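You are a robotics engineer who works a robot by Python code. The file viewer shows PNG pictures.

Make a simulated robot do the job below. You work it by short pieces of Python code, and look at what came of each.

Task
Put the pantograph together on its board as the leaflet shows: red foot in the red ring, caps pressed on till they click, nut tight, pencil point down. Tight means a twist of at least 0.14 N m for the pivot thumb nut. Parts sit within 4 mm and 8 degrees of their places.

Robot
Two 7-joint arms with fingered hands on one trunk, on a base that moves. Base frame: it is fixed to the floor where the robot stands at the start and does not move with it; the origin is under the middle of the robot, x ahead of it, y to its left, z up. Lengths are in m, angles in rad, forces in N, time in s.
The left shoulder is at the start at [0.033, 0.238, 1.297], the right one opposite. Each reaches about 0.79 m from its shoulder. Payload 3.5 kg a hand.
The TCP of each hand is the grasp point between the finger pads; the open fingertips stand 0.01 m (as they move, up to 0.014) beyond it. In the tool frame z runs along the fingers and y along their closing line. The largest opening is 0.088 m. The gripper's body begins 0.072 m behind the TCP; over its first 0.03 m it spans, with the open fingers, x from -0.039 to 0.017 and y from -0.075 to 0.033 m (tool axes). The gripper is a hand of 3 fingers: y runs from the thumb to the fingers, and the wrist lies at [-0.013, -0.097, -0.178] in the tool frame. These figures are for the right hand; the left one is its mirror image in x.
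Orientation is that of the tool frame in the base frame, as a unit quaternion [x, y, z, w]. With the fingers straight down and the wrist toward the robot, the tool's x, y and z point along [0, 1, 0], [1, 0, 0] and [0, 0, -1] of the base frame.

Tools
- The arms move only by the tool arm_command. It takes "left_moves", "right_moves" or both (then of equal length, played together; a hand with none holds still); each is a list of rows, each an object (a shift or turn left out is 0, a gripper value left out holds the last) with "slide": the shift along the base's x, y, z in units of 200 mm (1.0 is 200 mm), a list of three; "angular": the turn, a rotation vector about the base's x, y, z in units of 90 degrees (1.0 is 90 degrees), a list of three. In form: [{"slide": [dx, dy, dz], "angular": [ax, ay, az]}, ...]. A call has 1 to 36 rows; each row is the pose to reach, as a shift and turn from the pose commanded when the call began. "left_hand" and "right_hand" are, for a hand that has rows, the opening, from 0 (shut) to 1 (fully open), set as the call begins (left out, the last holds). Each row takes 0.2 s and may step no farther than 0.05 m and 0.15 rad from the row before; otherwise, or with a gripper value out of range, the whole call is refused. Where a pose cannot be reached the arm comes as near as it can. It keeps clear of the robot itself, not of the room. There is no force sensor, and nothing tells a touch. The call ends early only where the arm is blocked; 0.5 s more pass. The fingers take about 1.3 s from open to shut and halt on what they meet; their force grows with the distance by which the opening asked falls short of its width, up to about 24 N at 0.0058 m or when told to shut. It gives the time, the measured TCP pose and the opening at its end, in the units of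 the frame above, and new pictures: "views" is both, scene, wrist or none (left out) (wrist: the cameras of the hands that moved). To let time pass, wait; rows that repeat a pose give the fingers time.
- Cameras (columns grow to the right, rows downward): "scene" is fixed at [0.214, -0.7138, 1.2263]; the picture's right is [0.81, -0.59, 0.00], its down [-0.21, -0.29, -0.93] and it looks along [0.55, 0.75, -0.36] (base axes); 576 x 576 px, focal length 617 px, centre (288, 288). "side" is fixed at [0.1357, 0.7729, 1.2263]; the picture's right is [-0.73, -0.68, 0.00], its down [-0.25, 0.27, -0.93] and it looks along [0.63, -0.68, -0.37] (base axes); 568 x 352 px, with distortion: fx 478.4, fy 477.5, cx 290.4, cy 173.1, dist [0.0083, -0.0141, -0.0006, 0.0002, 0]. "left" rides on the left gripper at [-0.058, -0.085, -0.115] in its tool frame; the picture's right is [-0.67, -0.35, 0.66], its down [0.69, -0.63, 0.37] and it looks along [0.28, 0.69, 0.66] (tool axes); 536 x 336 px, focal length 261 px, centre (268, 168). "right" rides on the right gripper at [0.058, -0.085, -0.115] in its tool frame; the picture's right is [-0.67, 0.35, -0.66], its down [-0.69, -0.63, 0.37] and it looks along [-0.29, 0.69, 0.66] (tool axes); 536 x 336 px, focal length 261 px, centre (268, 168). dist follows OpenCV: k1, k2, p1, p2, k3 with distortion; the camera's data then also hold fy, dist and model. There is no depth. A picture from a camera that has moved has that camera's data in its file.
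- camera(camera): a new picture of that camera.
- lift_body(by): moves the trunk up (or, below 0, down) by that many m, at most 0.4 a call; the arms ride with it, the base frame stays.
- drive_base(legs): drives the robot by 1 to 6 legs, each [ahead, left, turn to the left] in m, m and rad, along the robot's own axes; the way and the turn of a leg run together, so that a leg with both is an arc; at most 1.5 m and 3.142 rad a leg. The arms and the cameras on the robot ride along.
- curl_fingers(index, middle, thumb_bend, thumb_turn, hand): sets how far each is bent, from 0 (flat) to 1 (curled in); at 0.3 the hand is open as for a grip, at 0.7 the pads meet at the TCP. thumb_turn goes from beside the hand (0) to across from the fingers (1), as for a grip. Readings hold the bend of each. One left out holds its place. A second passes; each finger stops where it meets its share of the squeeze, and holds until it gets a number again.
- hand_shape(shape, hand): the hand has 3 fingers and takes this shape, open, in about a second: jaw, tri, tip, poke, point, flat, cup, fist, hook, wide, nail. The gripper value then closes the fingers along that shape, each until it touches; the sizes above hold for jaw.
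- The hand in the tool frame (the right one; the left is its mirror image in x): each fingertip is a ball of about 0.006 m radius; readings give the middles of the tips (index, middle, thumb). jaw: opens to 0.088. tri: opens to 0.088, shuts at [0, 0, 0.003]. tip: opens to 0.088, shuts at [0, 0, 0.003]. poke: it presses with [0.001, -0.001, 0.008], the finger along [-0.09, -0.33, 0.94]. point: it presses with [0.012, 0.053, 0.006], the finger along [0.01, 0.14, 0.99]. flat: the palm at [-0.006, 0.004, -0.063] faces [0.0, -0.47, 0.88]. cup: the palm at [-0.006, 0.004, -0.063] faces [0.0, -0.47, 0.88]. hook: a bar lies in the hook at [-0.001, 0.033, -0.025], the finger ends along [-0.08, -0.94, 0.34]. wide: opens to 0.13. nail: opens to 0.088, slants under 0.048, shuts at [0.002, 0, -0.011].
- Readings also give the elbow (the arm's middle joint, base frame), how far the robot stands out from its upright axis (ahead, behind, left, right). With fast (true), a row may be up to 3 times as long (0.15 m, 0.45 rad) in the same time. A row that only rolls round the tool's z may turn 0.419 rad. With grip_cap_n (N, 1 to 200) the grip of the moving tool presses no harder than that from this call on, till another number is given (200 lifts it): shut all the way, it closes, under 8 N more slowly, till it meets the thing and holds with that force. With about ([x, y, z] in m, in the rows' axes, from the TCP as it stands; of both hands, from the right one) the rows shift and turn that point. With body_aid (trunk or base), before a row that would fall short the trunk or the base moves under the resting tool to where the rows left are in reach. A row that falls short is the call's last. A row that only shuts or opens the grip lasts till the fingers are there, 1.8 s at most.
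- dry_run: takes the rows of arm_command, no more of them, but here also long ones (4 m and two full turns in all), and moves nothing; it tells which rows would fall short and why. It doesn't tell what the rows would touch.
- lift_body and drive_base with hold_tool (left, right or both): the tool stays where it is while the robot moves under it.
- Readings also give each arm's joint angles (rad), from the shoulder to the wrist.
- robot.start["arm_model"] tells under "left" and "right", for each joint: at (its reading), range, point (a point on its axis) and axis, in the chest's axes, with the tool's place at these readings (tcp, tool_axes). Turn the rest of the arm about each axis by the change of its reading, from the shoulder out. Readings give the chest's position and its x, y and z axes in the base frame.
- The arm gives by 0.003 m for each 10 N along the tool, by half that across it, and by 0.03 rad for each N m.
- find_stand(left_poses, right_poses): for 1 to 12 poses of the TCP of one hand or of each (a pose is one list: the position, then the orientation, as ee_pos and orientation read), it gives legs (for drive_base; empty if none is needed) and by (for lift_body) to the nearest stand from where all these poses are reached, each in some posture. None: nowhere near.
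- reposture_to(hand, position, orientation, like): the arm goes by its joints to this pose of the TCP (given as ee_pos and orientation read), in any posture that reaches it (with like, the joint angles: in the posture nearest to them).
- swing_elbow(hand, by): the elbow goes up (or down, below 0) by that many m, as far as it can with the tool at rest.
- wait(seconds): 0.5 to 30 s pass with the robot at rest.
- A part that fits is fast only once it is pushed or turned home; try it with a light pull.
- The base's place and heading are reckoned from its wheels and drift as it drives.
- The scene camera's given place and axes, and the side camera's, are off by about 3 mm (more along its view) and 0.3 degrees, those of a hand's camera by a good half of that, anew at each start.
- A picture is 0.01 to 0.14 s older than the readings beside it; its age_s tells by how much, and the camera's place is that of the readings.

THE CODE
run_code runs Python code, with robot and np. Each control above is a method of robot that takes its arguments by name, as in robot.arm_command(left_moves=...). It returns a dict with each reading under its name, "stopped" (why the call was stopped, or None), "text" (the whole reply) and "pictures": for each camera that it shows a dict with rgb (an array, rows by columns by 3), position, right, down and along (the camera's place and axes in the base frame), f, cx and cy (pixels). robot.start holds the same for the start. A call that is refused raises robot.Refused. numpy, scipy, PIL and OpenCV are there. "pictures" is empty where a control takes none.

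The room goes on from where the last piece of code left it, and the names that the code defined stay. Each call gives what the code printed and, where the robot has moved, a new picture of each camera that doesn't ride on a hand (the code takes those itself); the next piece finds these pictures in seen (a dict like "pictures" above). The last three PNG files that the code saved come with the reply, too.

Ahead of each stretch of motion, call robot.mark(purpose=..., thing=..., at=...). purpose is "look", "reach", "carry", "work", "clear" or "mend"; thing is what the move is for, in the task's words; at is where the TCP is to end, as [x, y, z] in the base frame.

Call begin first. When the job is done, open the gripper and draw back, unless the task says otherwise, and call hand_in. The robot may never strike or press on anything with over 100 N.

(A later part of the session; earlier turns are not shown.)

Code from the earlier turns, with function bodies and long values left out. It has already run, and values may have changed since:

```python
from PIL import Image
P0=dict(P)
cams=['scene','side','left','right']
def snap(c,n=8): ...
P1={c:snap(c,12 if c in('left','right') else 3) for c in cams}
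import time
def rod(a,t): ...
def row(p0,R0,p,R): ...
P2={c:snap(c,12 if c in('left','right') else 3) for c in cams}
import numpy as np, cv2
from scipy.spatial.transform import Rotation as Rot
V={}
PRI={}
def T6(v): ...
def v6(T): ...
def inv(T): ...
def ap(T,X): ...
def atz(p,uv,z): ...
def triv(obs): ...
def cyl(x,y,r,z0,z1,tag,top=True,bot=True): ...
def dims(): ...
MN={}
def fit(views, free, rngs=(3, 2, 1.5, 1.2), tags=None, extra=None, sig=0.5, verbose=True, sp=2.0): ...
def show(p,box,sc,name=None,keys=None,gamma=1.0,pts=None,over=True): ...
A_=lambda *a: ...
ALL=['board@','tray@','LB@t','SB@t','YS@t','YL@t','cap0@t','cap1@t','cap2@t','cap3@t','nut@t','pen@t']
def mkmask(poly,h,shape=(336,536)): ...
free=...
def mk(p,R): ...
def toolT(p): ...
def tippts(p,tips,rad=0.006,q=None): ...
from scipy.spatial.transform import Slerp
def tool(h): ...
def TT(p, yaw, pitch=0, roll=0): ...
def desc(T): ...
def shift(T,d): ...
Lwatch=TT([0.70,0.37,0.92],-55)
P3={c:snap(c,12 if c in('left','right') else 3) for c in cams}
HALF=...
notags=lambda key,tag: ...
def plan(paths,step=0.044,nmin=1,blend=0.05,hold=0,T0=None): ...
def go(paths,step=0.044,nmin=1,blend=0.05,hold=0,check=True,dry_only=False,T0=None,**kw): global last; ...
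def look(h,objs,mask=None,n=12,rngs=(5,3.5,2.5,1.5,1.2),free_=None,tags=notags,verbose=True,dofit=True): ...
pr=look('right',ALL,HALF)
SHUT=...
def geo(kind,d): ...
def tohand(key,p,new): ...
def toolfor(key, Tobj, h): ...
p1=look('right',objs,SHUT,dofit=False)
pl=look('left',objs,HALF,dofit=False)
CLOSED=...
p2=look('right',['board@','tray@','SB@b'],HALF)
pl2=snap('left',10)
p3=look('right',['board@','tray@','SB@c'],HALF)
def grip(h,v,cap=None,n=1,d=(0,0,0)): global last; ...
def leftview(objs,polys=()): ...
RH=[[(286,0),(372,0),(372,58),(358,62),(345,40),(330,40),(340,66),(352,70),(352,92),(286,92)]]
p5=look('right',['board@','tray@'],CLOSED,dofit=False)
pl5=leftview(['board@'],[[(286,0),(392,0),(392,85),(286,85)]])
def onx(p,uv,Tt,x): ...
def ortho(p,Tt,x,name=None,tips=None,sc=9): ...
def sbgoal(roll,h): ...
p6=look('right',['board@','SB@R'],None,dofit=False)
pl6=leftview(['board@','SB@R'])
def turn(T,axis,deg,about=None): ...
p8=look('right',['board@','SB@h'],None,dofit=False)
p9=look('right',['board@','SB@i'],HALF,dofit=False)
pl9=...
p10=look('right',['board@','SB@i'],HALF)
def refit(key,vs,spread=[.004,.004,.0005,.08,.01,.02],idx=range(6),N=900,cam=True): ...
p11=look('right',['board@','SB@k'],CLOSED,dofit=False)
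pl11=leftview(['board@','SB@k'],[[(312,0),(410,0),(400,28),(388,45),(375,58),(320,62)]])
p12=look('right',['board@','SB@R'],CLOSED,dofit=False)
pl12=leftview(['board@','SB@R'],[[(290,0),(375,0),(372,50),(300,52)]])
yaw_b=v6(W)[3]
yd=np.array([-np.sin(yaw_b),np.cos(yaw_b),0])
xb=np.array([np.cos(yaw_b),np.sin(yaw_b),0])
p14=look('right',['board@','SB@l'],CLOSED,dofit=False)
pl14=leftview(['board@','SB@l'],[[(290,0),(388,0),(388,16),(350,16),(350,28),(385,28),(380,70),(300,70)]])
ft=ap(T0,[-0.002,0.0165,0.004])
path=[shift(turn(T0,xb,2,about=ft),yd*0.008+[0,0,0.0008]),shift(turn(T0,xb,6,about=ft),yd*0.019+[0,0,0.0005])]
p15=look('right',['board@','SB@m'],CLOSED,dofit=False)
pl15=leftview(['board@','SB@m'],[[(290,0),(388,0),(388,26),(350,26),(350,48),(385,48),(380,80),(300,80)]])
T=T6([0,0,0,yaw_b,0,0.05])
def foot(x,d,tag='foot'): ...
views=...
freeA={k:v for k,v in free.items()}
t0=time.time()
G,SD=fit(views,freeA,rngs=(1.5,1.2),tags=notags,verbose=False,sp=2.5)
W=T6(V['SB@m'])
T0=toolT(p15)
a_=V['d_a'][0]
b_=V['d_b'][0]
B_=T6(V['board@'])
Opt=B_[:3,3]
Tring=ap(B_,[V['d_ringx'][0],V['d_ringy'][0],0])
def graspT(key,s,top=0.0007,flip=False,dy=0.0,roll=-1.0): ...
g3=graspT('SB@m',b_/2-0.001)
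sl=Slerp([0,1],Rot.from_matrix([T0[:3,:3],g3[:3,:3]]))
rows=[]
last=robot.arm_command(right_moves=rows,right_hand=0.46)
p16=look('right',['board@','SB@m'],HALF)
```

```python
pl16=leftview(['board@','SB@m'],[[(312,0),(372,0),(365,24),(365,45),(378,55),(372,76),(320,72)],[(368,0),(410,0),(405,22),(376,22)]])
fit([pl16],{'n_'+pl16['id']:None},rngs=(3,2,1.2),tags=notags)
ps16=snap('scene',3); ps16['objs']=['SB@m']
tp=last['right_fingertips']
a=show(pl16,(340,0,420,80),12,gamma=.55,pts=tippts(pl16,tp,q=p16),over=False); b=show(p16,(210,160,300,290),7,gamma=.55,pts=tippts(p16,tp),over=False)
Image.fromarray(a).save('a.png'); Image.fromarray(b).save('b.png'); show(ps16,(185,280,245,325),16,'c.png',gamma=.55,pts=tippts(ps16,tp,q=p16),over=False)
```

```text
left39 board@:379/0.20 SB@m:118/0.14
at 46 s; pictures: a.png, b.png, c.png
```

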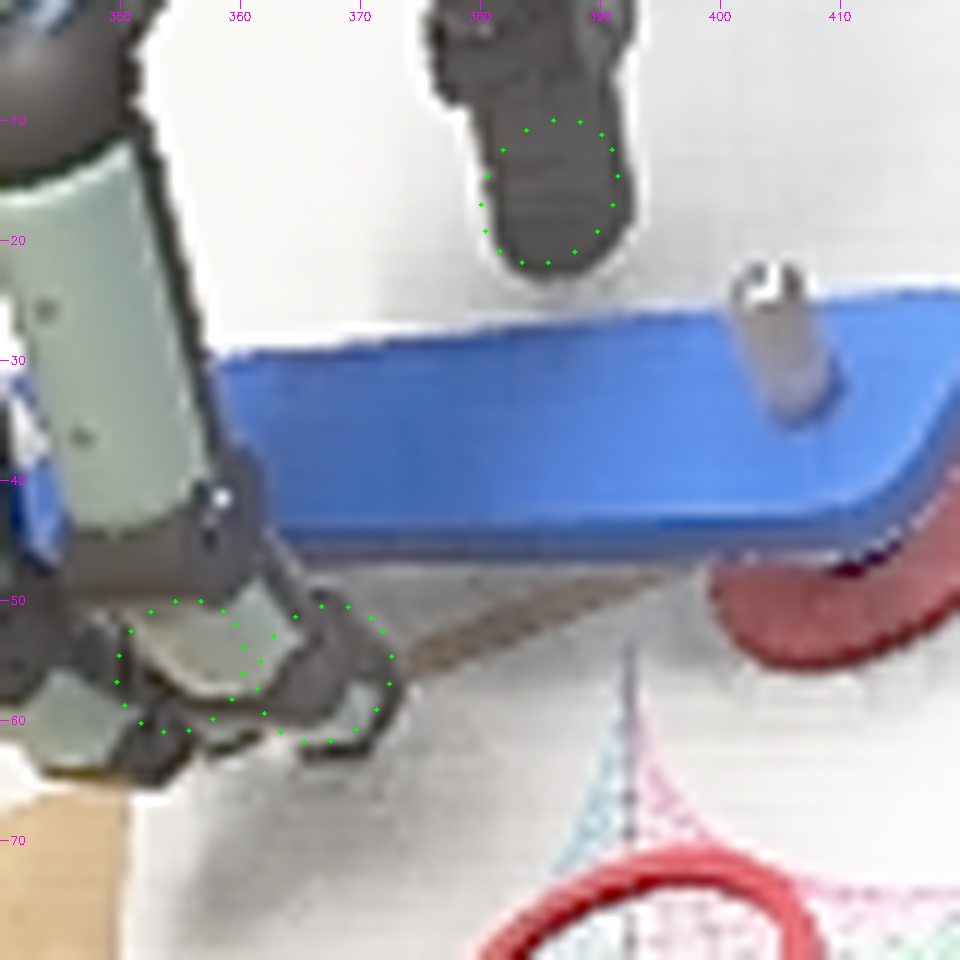

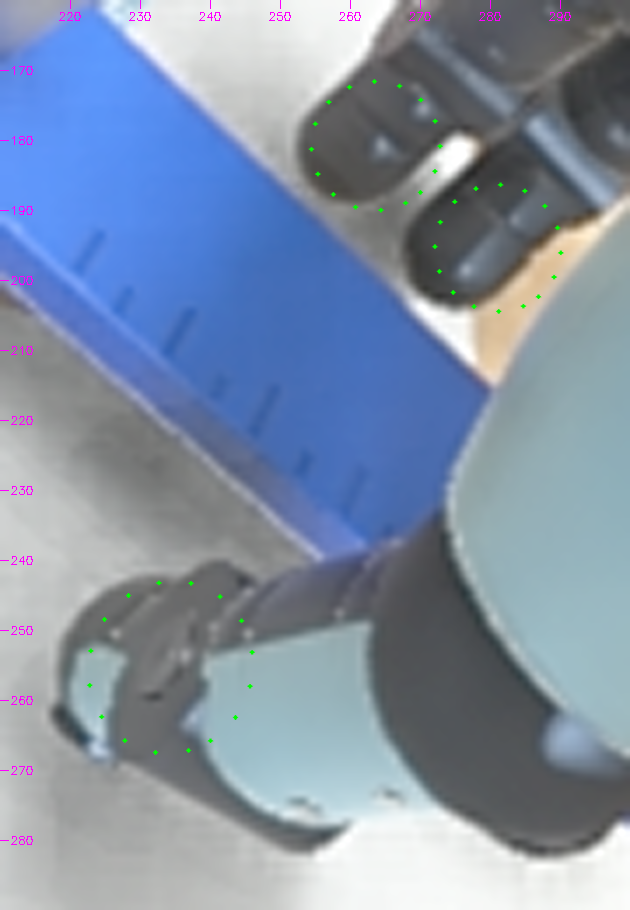

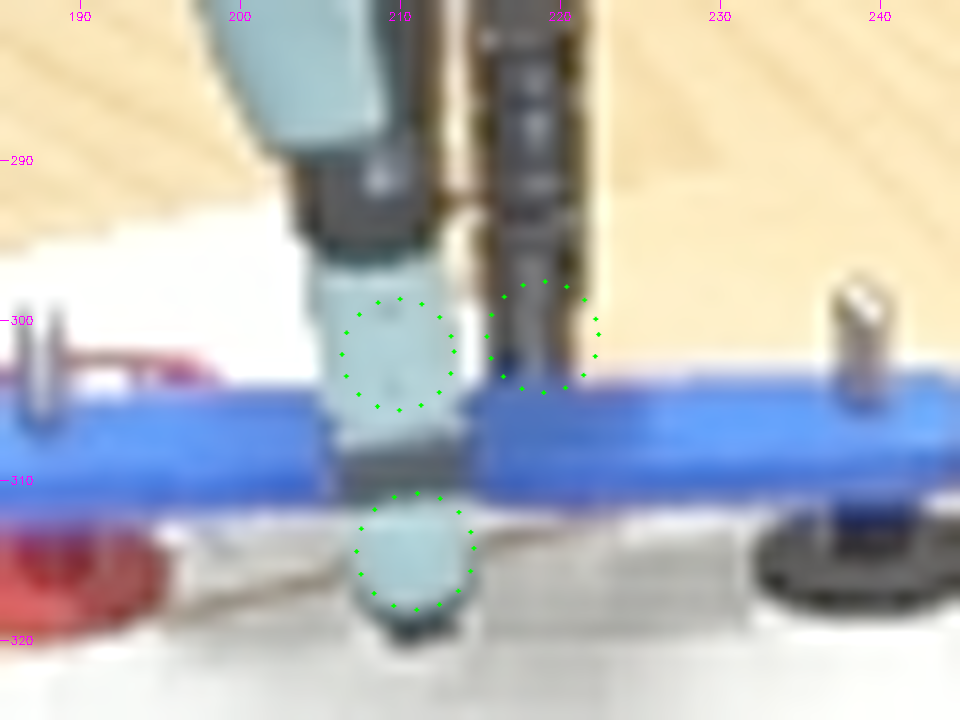

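```python
ydb=W[:3,1]
grip('right',0.21,cap=5,n=4,d=ydb*0.001+[0,0,0.0002])
V['SB@n']=V['SB@m'].copy()
p17=look('right',['board@','SB@n'],SHUT,dofit=False)
LM=[[(312,0),(372,0),(365,24),(365,35),(378,45),(372,70),(320,68)],[(368,0),(400,0),(395,28),(372,28)]]
pl17=leftview(['board@','SB@n'],LM)
W=refit('SB@n',[p17,pl17],spread=[.002,.002,.0005,.04,.01,.03]); print(desc(toolT(p17)),ap(inv(W)@toolT(p17),last['right_fingertips']))
print(tohand('SB@n',p17,'SB@R'))
tp=last['right_fingertips']
show(pl17,(340,0,420,80),12,'a.png',gamma=.55,pts=tippts(pl17,tp,q=p17)); show(p17,(140,120,340,300),6,'b.png',gamma=.55,pts=tippts(p17,tp))
```

```text
grip right 0.021 [[0.0049, 0.0149, 0.0027], [-0.0097, 0.015, 0.0036], [-0.0002, -0.0164, 0.0018]] None t 47.3
  right40 SB@n:227/0.17
  left41 SB@n:111/0.15
SB@n score 0.57 [0.6402 0.1548 0.8128] [-32.6278  -0.3715  -0.4372] sd [0.     0.     0.0001 0.001  0.0013 0.0037]
p=[0.6741 0.1336 0.8134] yaw=56.94 tilt(about x -0.75, about y 0.03) [[ 0.0352  0.0154 -0.002 ]
 [ 0.0498  0.0154 -0.003 ]
 [ 0.0401 -0.0159 -0.0018]]
[ 0.0004  0.0405  0.0014 -1.5638 -0.0071 -0.0187]
at 47 s; pictures: scene, side, a.png, b.png
```

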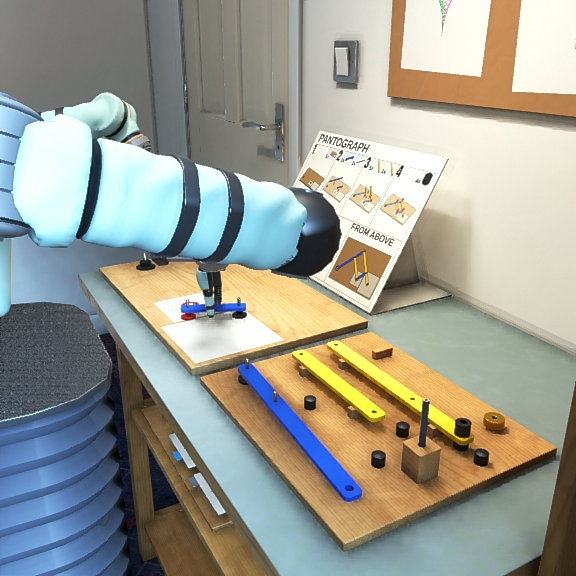

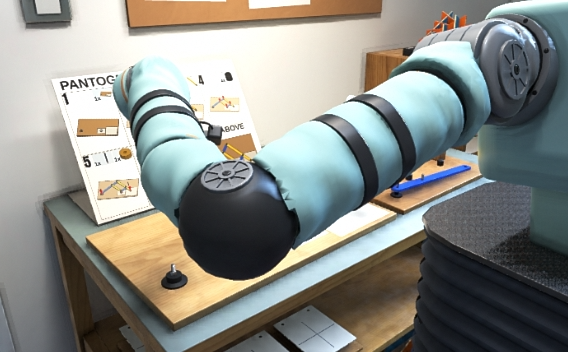

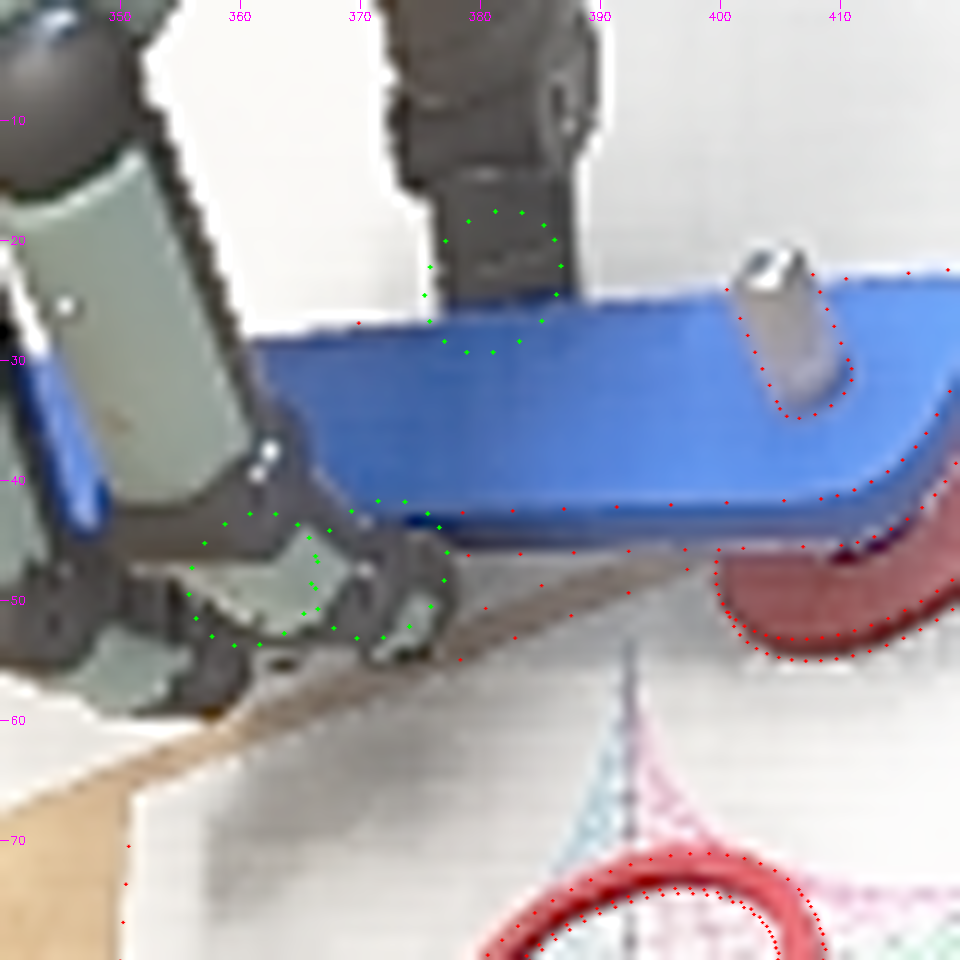

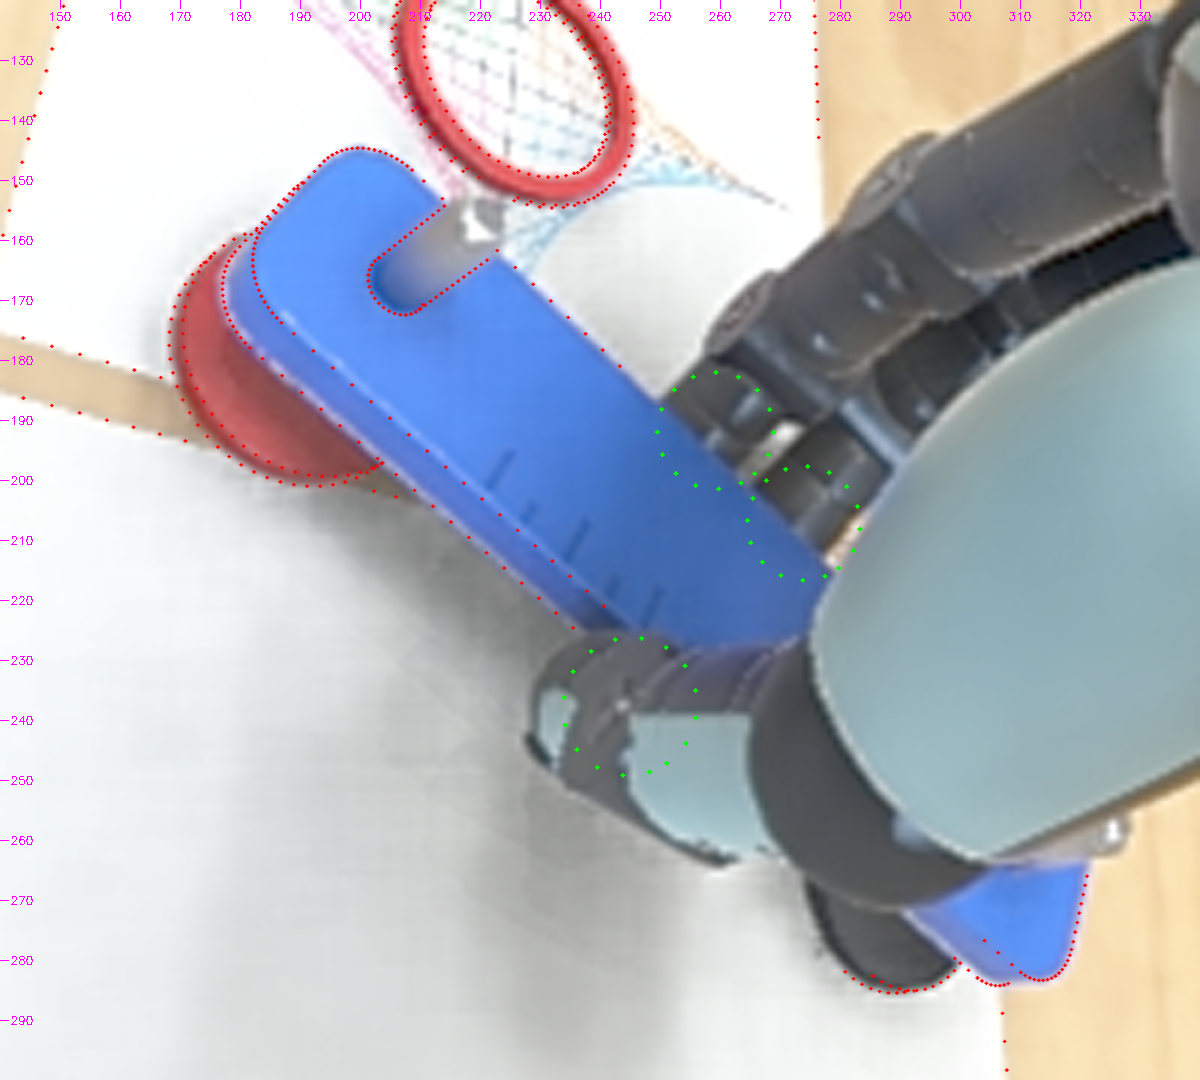

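```python
OT=Tring-Opt; th=np.arctan2(OT[1],OT[0])+np.arccos(np.linalg.norm(OT)/2/a_)
SBgoal=T6([Tring[0],Tring[1],0.8128,th,0,0]); tS=toolfor('SB@R',SBgoal,'right'); T0=toolT(p17); print(v6(SBgoal),desc(tS))
robot.mark(purpose='carry',thing='short blue bar',at=[float(v) for v in tS[:3,3]])
go({'right':[shift(T0,np.array([0,0,0.006])+(tS[:3,3]-T0[:3,3])*0.1)]},T0={'right':T0},step=0.004)
def held(key,h='right',mask=SHUT,objs=('board@',),lm=None,spread=[.001,.001,.001,.02,.02,.06]):
    p=look(h,list(objs)+[key],mask,dofit=False); vs=[p]
    if lm is not None:
        q=leftview(['board@',key],lm); q['with']={h:p}; vs.append(q)
    old=V[key].copy(); W=refit(key,vs,spread=spread,N=500)
    d=V[key]-old; print('in-hand change mm',np.round(d[:3]*1000,2),'deg',np.round(np.degrees(d[3:]),2),desc(toolT(p))); print(ap(inv(W)@toolT(p),last[h+'_fingertips']))
    return vs,W
vs,W=held('SB@R',lm=LM)
show(vs[0],(140,120,340,300),6,'b.png',gamma=.55); show(vs[1],(340,0,420,80),12,'a.png',gamma=.55)
```

```text
[ 0.666   0.1969  0.8128 -0.8582  0.      0.    ] p=[0.6924 0.1669 0.8131] yaw=40.39 tilt(about x -1.19, about y 0.40)
right p=[0.6762 0.1374 0.8193] yaw=57.03 tilt(about x -0.79, about y 0.00) | err mm [ 0.25  0.47 -0.06] mrad [ 0.4 -0.7  1.6] | ee-cam [-0.3 -1.   0.4] w 0.021 elbow [0.5745, -0.2322, 1.0555] tips [[0.0049, 0.0149, 0.0027], [-0.0097, 0.015, 0.0036], [-0.0002, -0.0164, 0.0018]]
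t 48.4 chest [0.2706, 0.0342, 1.137] base [0.2533, 0.0376, -0.162]
  right42 SB@R:226/0.16
  left43 SB@R:108/0.18
SB@R score 0.55 [0.6418 0.1574 0.8199] [-32.5661  -0.3598  -0.3328] sd [0.     0.     0.0001 0.001  0.0013 0.0038]
in-hand change mm [-0.05 -0.03  0.08] deg [0.04 0.06 0.09] p=[0.6758 0.1362 0.8204] yaw=56.96 tilt(about x -0.77, about y -0.02)
[[ 0.0352  0.0154 -0.0021]
 [ 0.0498  0.0154 -0.0031]
 [ 0.04   -0.0159 -0.0018]]
at 48 s; pictures: scene, side, b.png, a.png
```

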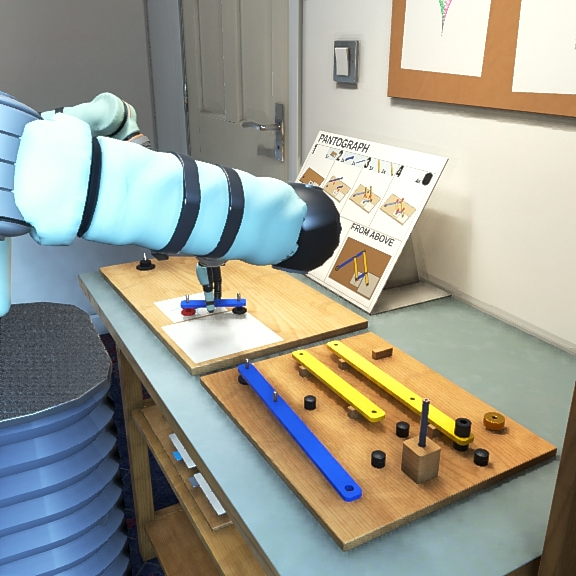

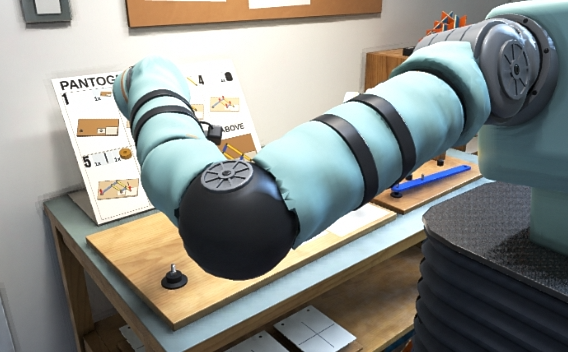

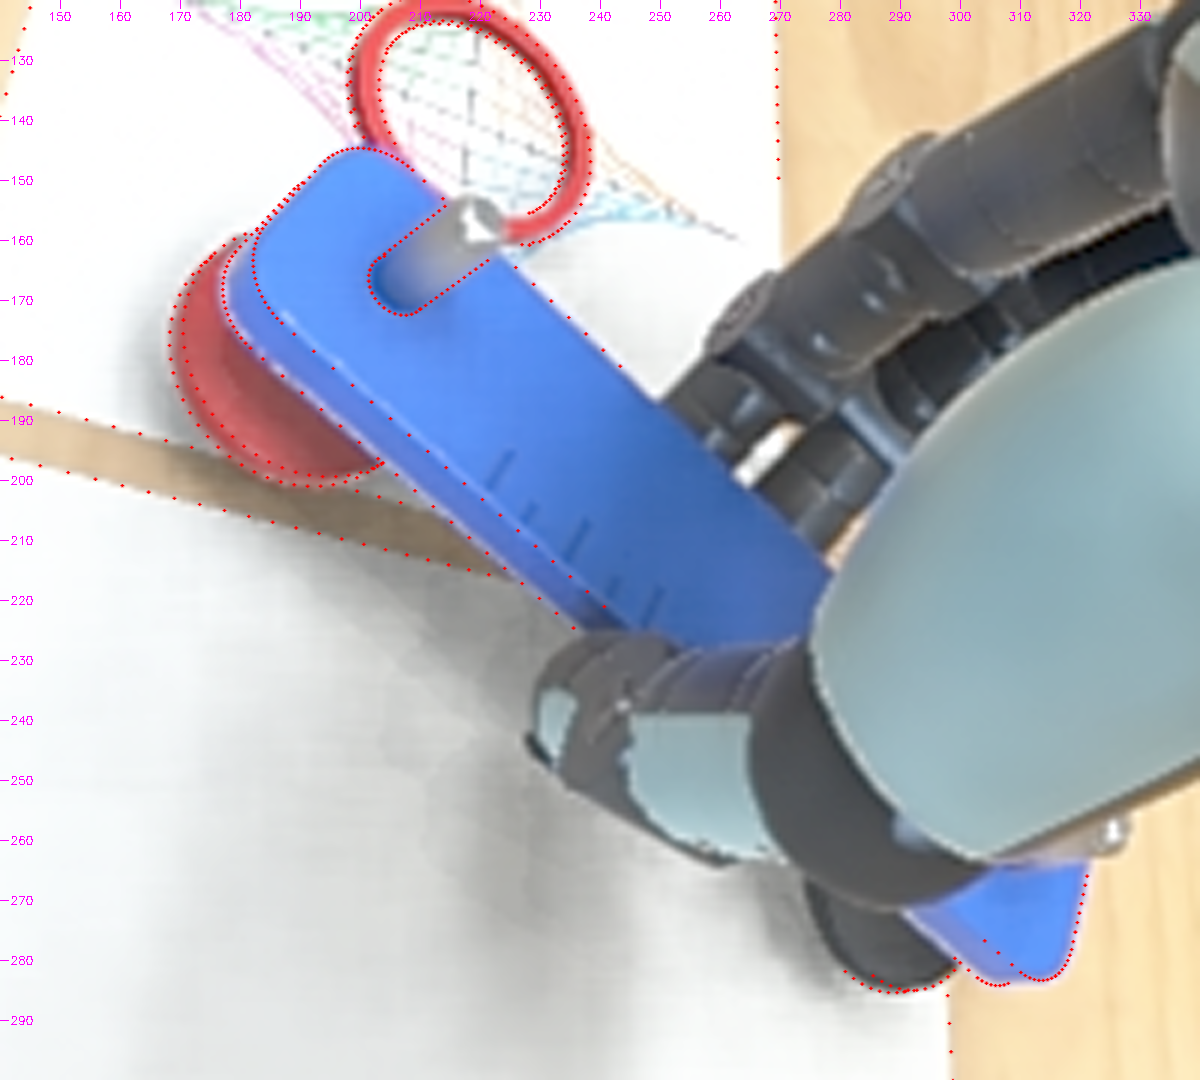

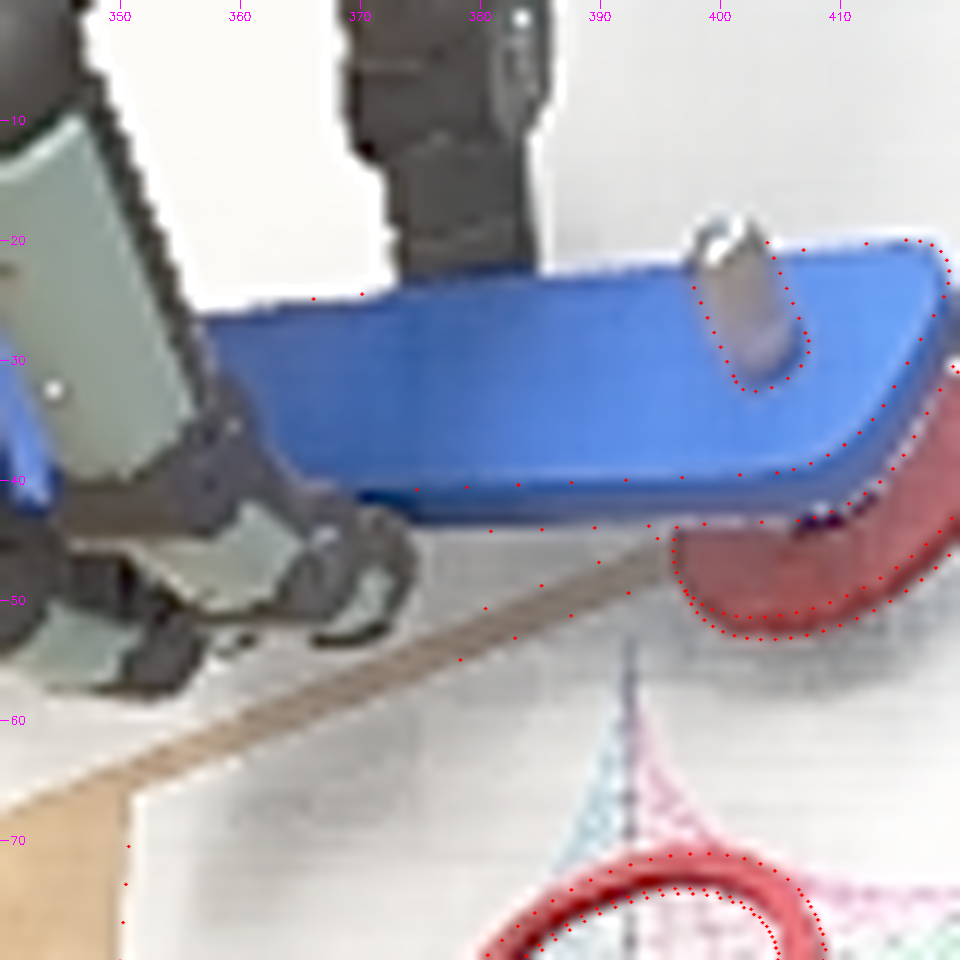

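```python
tS=toolfor('SB@R',SBgoal,'right'); T0=toolT(vs[0])
go({'right':[shift(tS,[0,0,0.006])]},T0={'right':T0},step=0.025)
vs,W=held('SB@R',lm=RH); print('off mm',(W[:3,3]-SBgoal[:3,3])*1000,'yaw',np.degrees(v6(W)[3]-th))
show(vs[0],(140,120,340,300),6,'b.png',gamma=.55); show(vs[1],(320,30,420,110),12,'a.png',gamma=.55)
```

```text
right p=[0.6951 0.1684 0.8203] yaw=40.51 tilt(about x -1.32, about y 0.04) | err mm [2.61 1.46 1.16] mrad [-1.6 -6.4  2.7] | ee-cam [-2.8 -1.1 -1.2] w 0.021 elbow [0.5766, -0.1897, 1.0427] tips [[0.0039, 0.0154, 0.0031], [-0.0097, 0.015, 0.0036], [-0.0002, -0.0164, 0.0018]]
t 49.8 chest [0.2705, 0.0346, 1.137] base [0.2533, 0.0376, -0.162]
  right44 SB@R:228/0.19
  left45 SB@R:121/0.24
SB@R score 0.51 [0.6669 0.1971 0.8191] [-48.9857  -0.2881  -0.1902] sd [0.0001 0.     0.0001 0.0011 0.0014 0.0039]
in-hand change mm [ 0.01 -0.03 -0.05] deg [ 0.05 -0.01 -0.35] p=[0.6935 0.1673 0.8196] yaw=40.49 tilt(about x -1.27, about y 0.07)
[[ 0.0362  0.0159 -0.0023]
 [ 0.0498  0.0154 -0.0029]
 [ 0.04   -0.0159 -0.0019]]
off mm [0.9637 0.2632 6.2734] yaw 0.18523645181376452
at 50 s; pictures: scene, side, b.png, a.png
```

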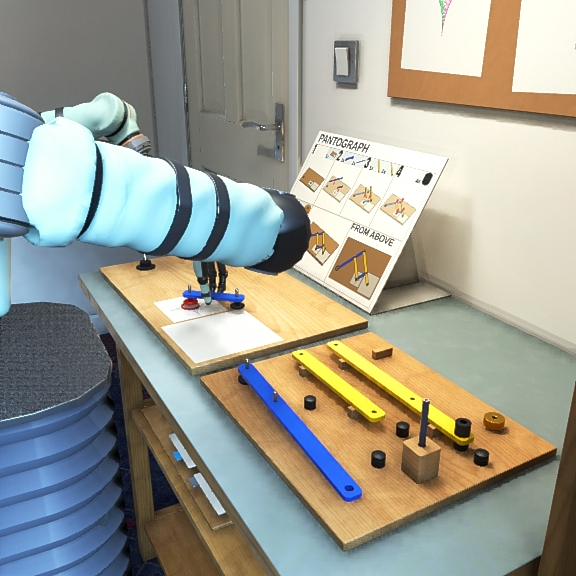

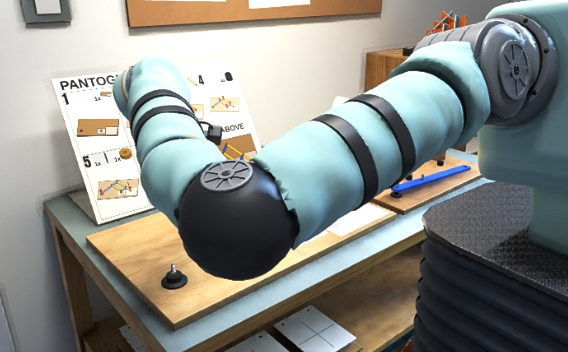

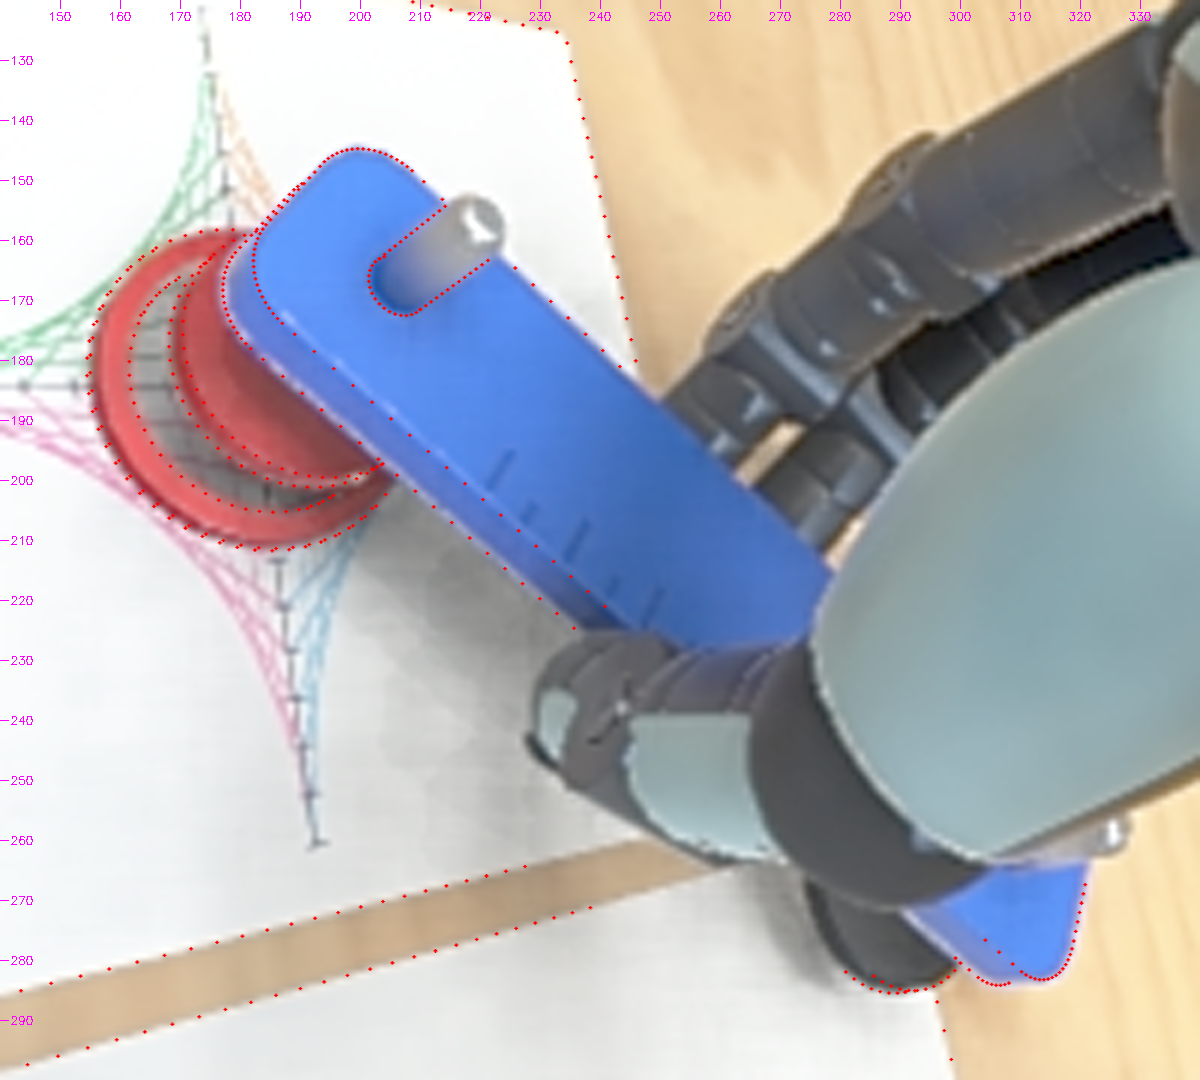

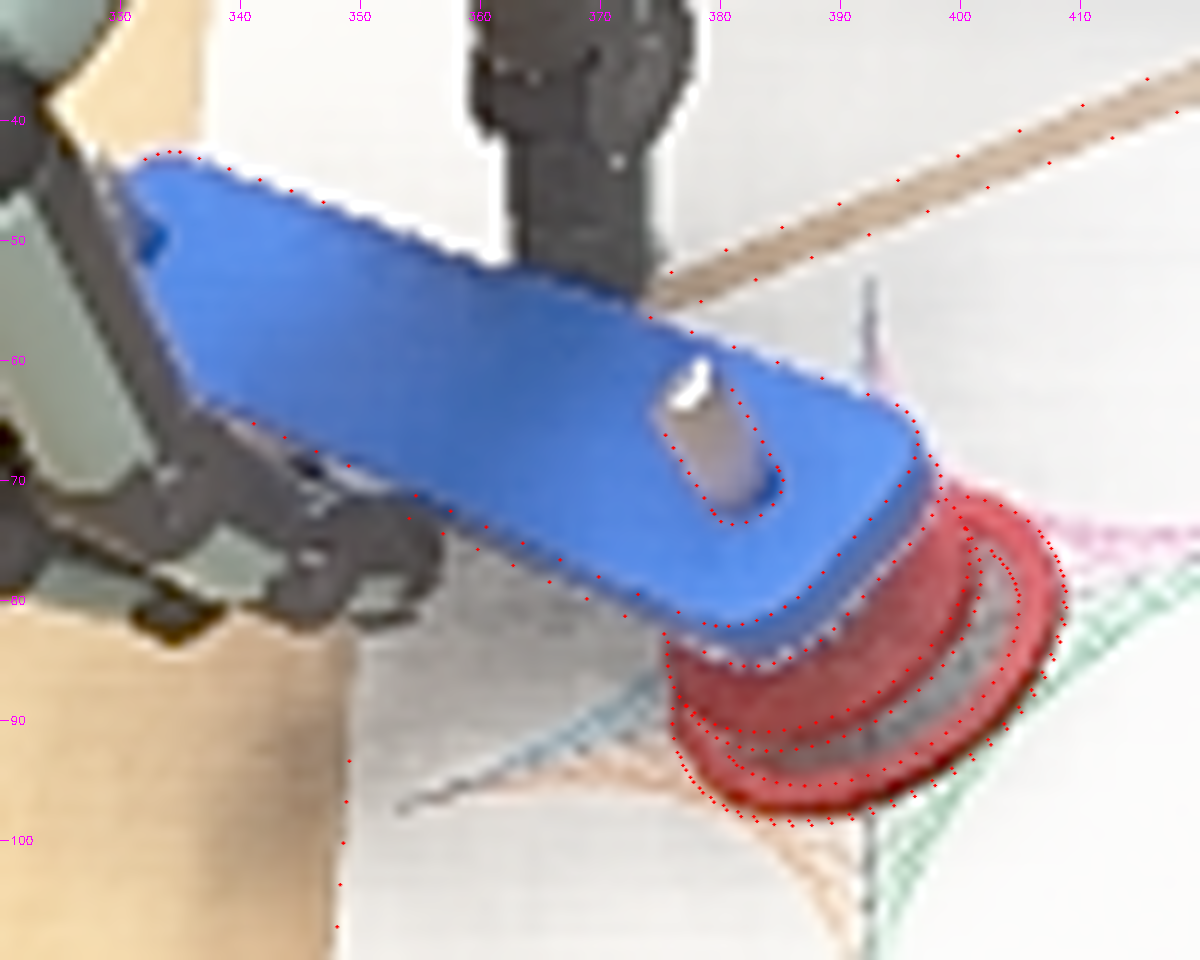

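```python
tS=toolfor('SB@R',SBgoal,'right'); T0=toolT(vs[0])
go({'right':[shift(tS,[0,0,0.0045]),shift(tS,[0,0,0.0002])]},T0={'right':T0},step=0.002,blend=0.001)
vs,W=held('SB@R',lm=RH); print('off mm',(W[:3,3]-SBgoal[:3,3])*1000,'yaw',np.degrees(v6(W)[3]-th))
show(vs[0],(140,120,340,300),6,'b.png',gamma=.55); show(vs[1],(320,30,420,110),12,'a.png',gamma=.55,over=False)
```

```text
right p=[0.6948 0.1679 0.8123] yaw=39.96 tilt(about x -1.65, about y 0.57) | err mm [ 2.4   1.01 -1.01] mrad [ 4.9 -0.2 -5.7] | ee-cam [-1.7 -0.8 -0.9] w 0.021 elbow [0.5724, -0.1887, 1.0341] tips [[0.0062, 0.0136, 0.0032], [-0.0097, 0.0148, 0.0027], [-0.0009, -0.0159, 0.0018]]
t 51.9 chest [0.2702, 0.0345, 1.1371] base [0.2533, 0.0376, -0.162]
  right46 SB@R:230/0.16
  left47 SB@R:127/0.27
SB@R score 0.50 [0.6664 0.1965 0.8128] [-48.6833  -0.0248  -0.3877] sd [0.0001 0.     0.0001 0.001  0.0013 0.0037]
in-hand change mm [-0.78  0.31  0.56] deg [ 0.79 -0.22 -0.53] p=[0.6935 0.1667 0.8124] yaw=39.99 tilt(about x -1.59, about y 0.58)
[[ 0.0344  0.0145 -0.003 ]
 [ 0.0503  0.0153 -0.0027]
 [ 0.0408 -0.0152 -0.0027]]
off mm [ 0.4298 -0.3354 -0.0483] yaw 0.48762758747037116
at 52 s; pictures: scene, side, b.png, a.png
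```

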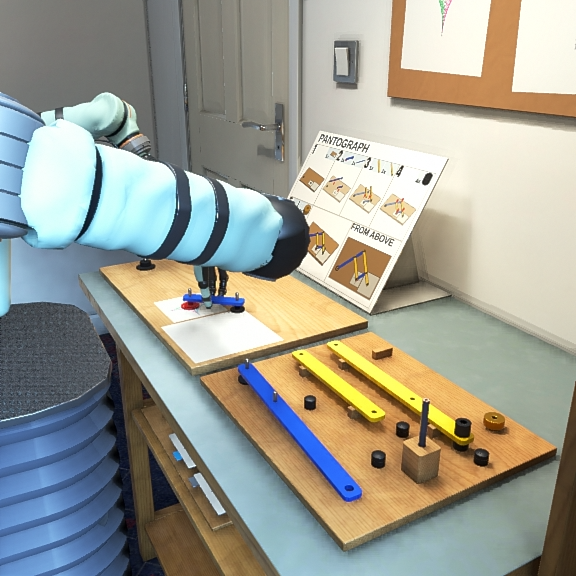

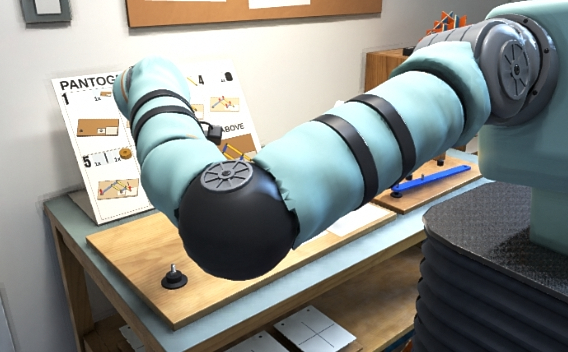

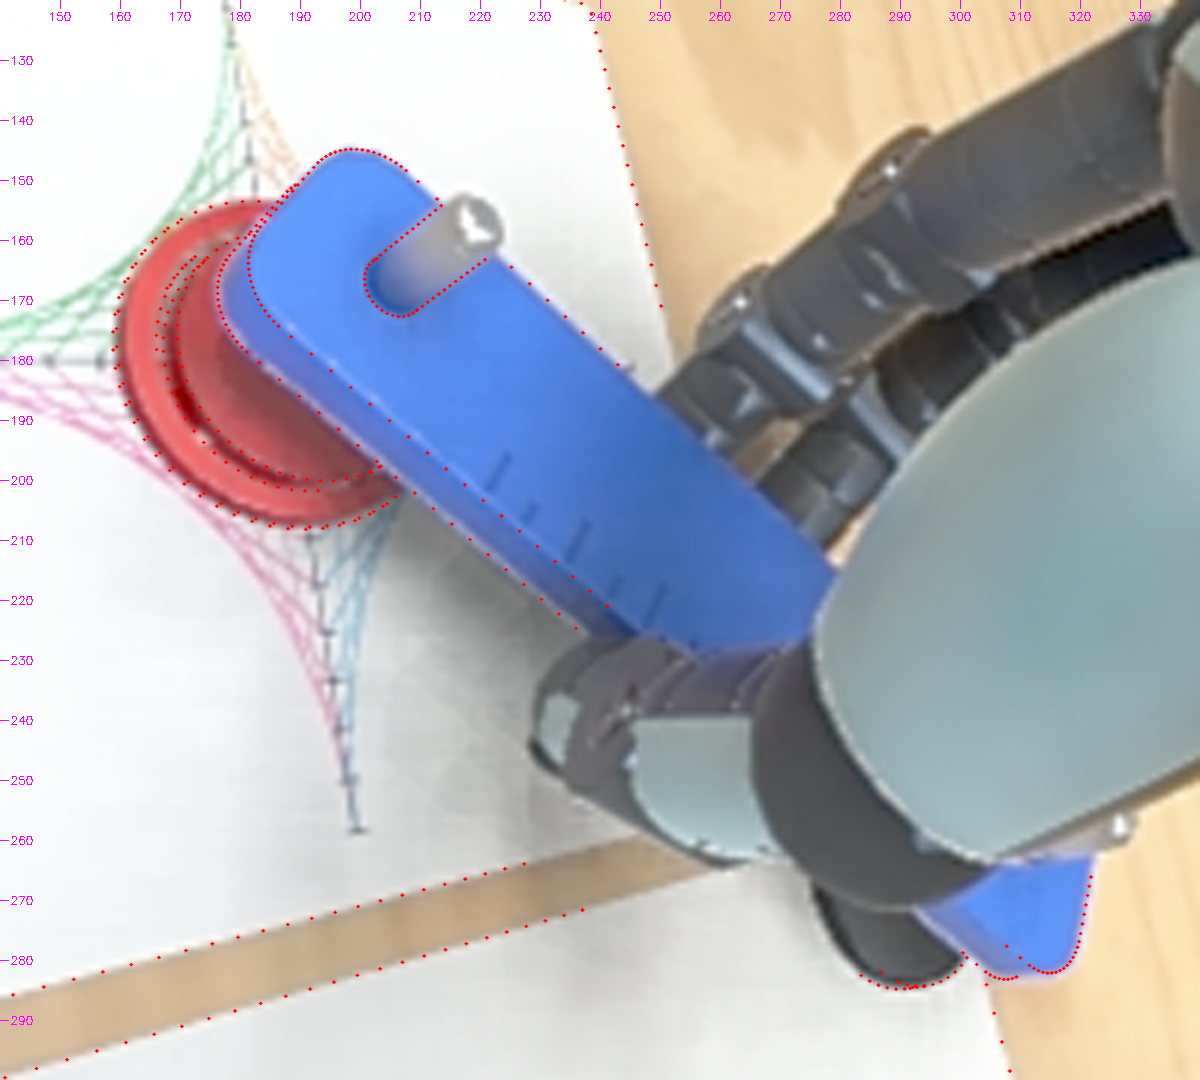

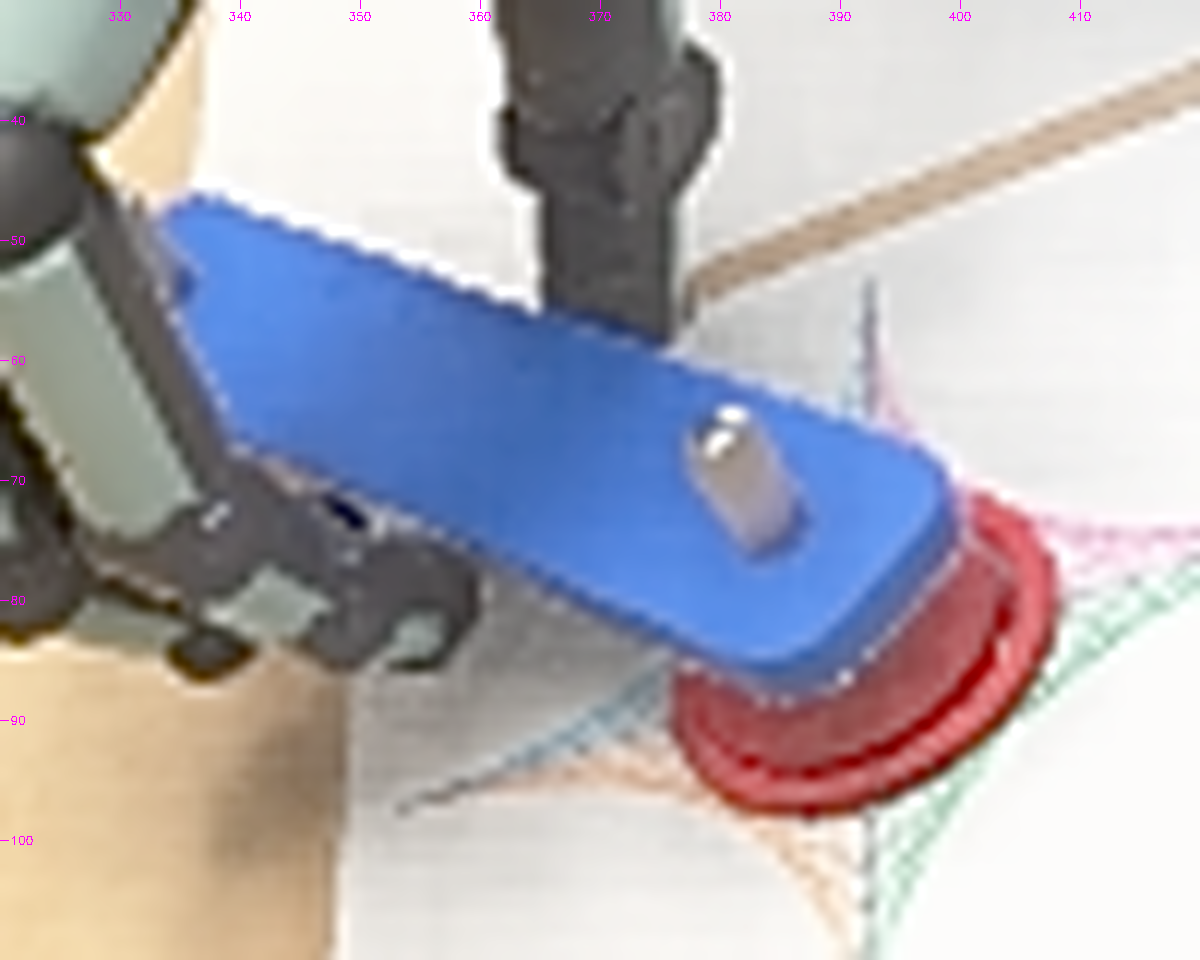

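```python
print(atz(P0['side'],(466,151),0.781),atz(P0['side'],(362,122.5),0.781),atz(P0['scene'],(542,555),0.781))
print(triv([(P1['side'],(470,72)),(P1['right'],(467,100))]), triv([(P1['right'],(467,100)),(P2['right'],(459,99))]))
parkRw=TT([0.60,-0.385,0.95],40)
gL=graspT('LB@t',0.138,flip=True); print(desc(gL))
T0=toolT(vs[0])
go({'right':[shift(T0,[0,0,0.06]),TT([0.66,0.0,0.93],35),parkRw]},T0={'right':T0},dry_only=True)
Lhov=shift(gL,[0,0,0.04])
go({'right':[shift(T0,[0,0,0.06]),TT([0.66,0.0,0.93],35),parkRw],'left':[Lwatch,TT([0.68,0.30,0.92],-50),shift(gL,[0.02,0.08,0.1]),Lhov]},T0={'right':T0},dry_only=True)
```

```text
[ 0.6395 -0.495   0.781 ] [ 1.0183 -0.5332  0.781 ] [ 0.6682 -0.4962  0.781 ]
[ 0.5839 -0.3103  1.0333] [ 1.0371 -0.5589  1.0067]
p=[ 0.5917 -0.1981  0.8052] yaw=-8.62 tilt(about x -1.00, about y 3.01)
17 every row is in reach
17 every row is in reach
at 52 s; pictures: scene, side
```

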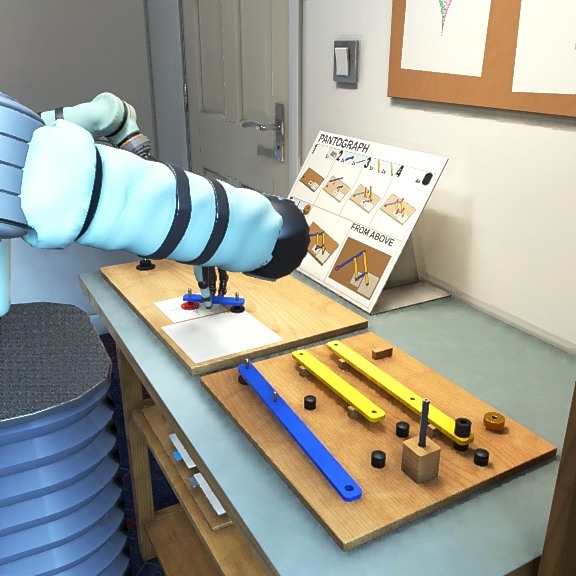

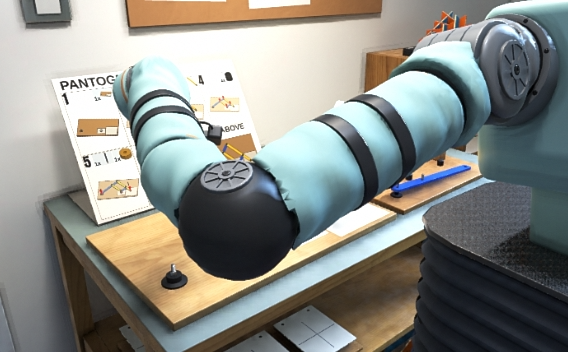

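```python
V['SB@p']=v6(W)
parkRw=TT([0.585,-0.375,0.95],40)
robot.mark(purpose='clear',thing='short blue bar',at=[float(v) for v in parkRw[:3,3]])
T0=toolT(vs[0])
a=plan({'right':[shift(T0,[0,0,0.04])]},T0={'right':T0},step=0.02); a['right_moves']=[{'slide':[0,0,0]}]*2+a['right_moves']
last=robot.arm_command(**a,right_hand=0.46,grip_cap_n=20); print(last['stopped'],last['right_grip_width'])
pa=look('right',['board@','SB@p'],HALF,dofit=False); pb_=leftview(['board@','SB@p'],[[(260,0),(372,0),(365,24),(350,60),(270,62)]])
W=refit('SB@p',[pa,pb_],spread=[.001,.001,.0005,.02,.005,.01]); print('off mm',(W[:3,3]-SBgoal[:3,3])*1000,'yaw',np.degrees(v6(W)[3]-th))
views+=[pa,pb_]
robot.mark(purpose='reach',thing='long blue bar',at=[float(v) for v in gL[:3,3]])
go({'right':[TT([0.66,0.0,0.93],35),parkRw],'left':[TT([0.68,0.30,0.92],-50),shift(gL,[0.02,0.08,0.1]),Lhov]},left_hand=0.46)
TRAY=[k for k in ALL if k!='SB@t']+['SB@p']
pL=look('left',TRAY,HALF); pR=look('right',TRAY,HALF,dofit=False)
show(pL,(0,0,536,336),2.5,'a.png'); show(pR,(0,0,536,336),2.5,'b.png')
```

```text
None 0.0396
  right48 SB@p:206/0.20
  left49 SB@p:151/0.25
SB@p score 0.49 [0.6663 0.1964 0.8129] [-48.5576   0.0724  -0.8596] sd [0.0001 0.     0.0001 0.0011 0.002  0.0047]
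off mm [ 0.3849 -0.4421  0.111 ] yaw 0.6133330719648701
right p=[ 0.6369 -0.1047  0.9363] yaw=36.37 tilt(about x 0.19, about y -0.18) | err mm [ 51.95 270.3  -13.7 ] mrad [ -4.4   0.6 -63.3] | ee-cam [ 0.8  0.4 -0.2] w 0.0395 elbow [0.4792, -0.4437, 1.1393] tips [[0.0054, 0.0264, 0.0032], [-0.0098, 0.0256, 0.0029], [-0.0005, -0.0265, 0.0018]]
left p=[0.6471 0.1092 0.9164] yaw=-31.21 tilt(about x 0.14, about y 1.30) | err mm [ 55.36 307.34  71.27] mrad [ -21.5   29.  -394.4] | ee-cam [-1.1 -0.5 -0.9] w 0.0402 elbow [0.5721, 0.4096, 1.2518] tips [[-0.0046, 0.0252, 0.0032], [0.0102, 0.0258, 0.0029], [-0.0002, -0.027, 0.0019]]
t 58.1 chest [0.2705, 0.0315, 1.1376] base [0.2533, 0.0376, -0.162]
  left50 board@:243/0.09 tray@:60/0.11 LB@t:126/0.17 YS@t:63/0.15 YL@t:59/0.09 SB@p:117/0.16
left50 n [ 0.0004 -0.0001  0.      0.0004 -0.0012  0.0011] sd [0.0002 0.0002 0.0001 0.0003 0.0006 0.0005] p=[0.647  0.1089 0.9163] yaw=-31.24 tilt(about x 0.06, about y 1.34)
at 58 s; pictures: scene, side, a.png, b.png
```

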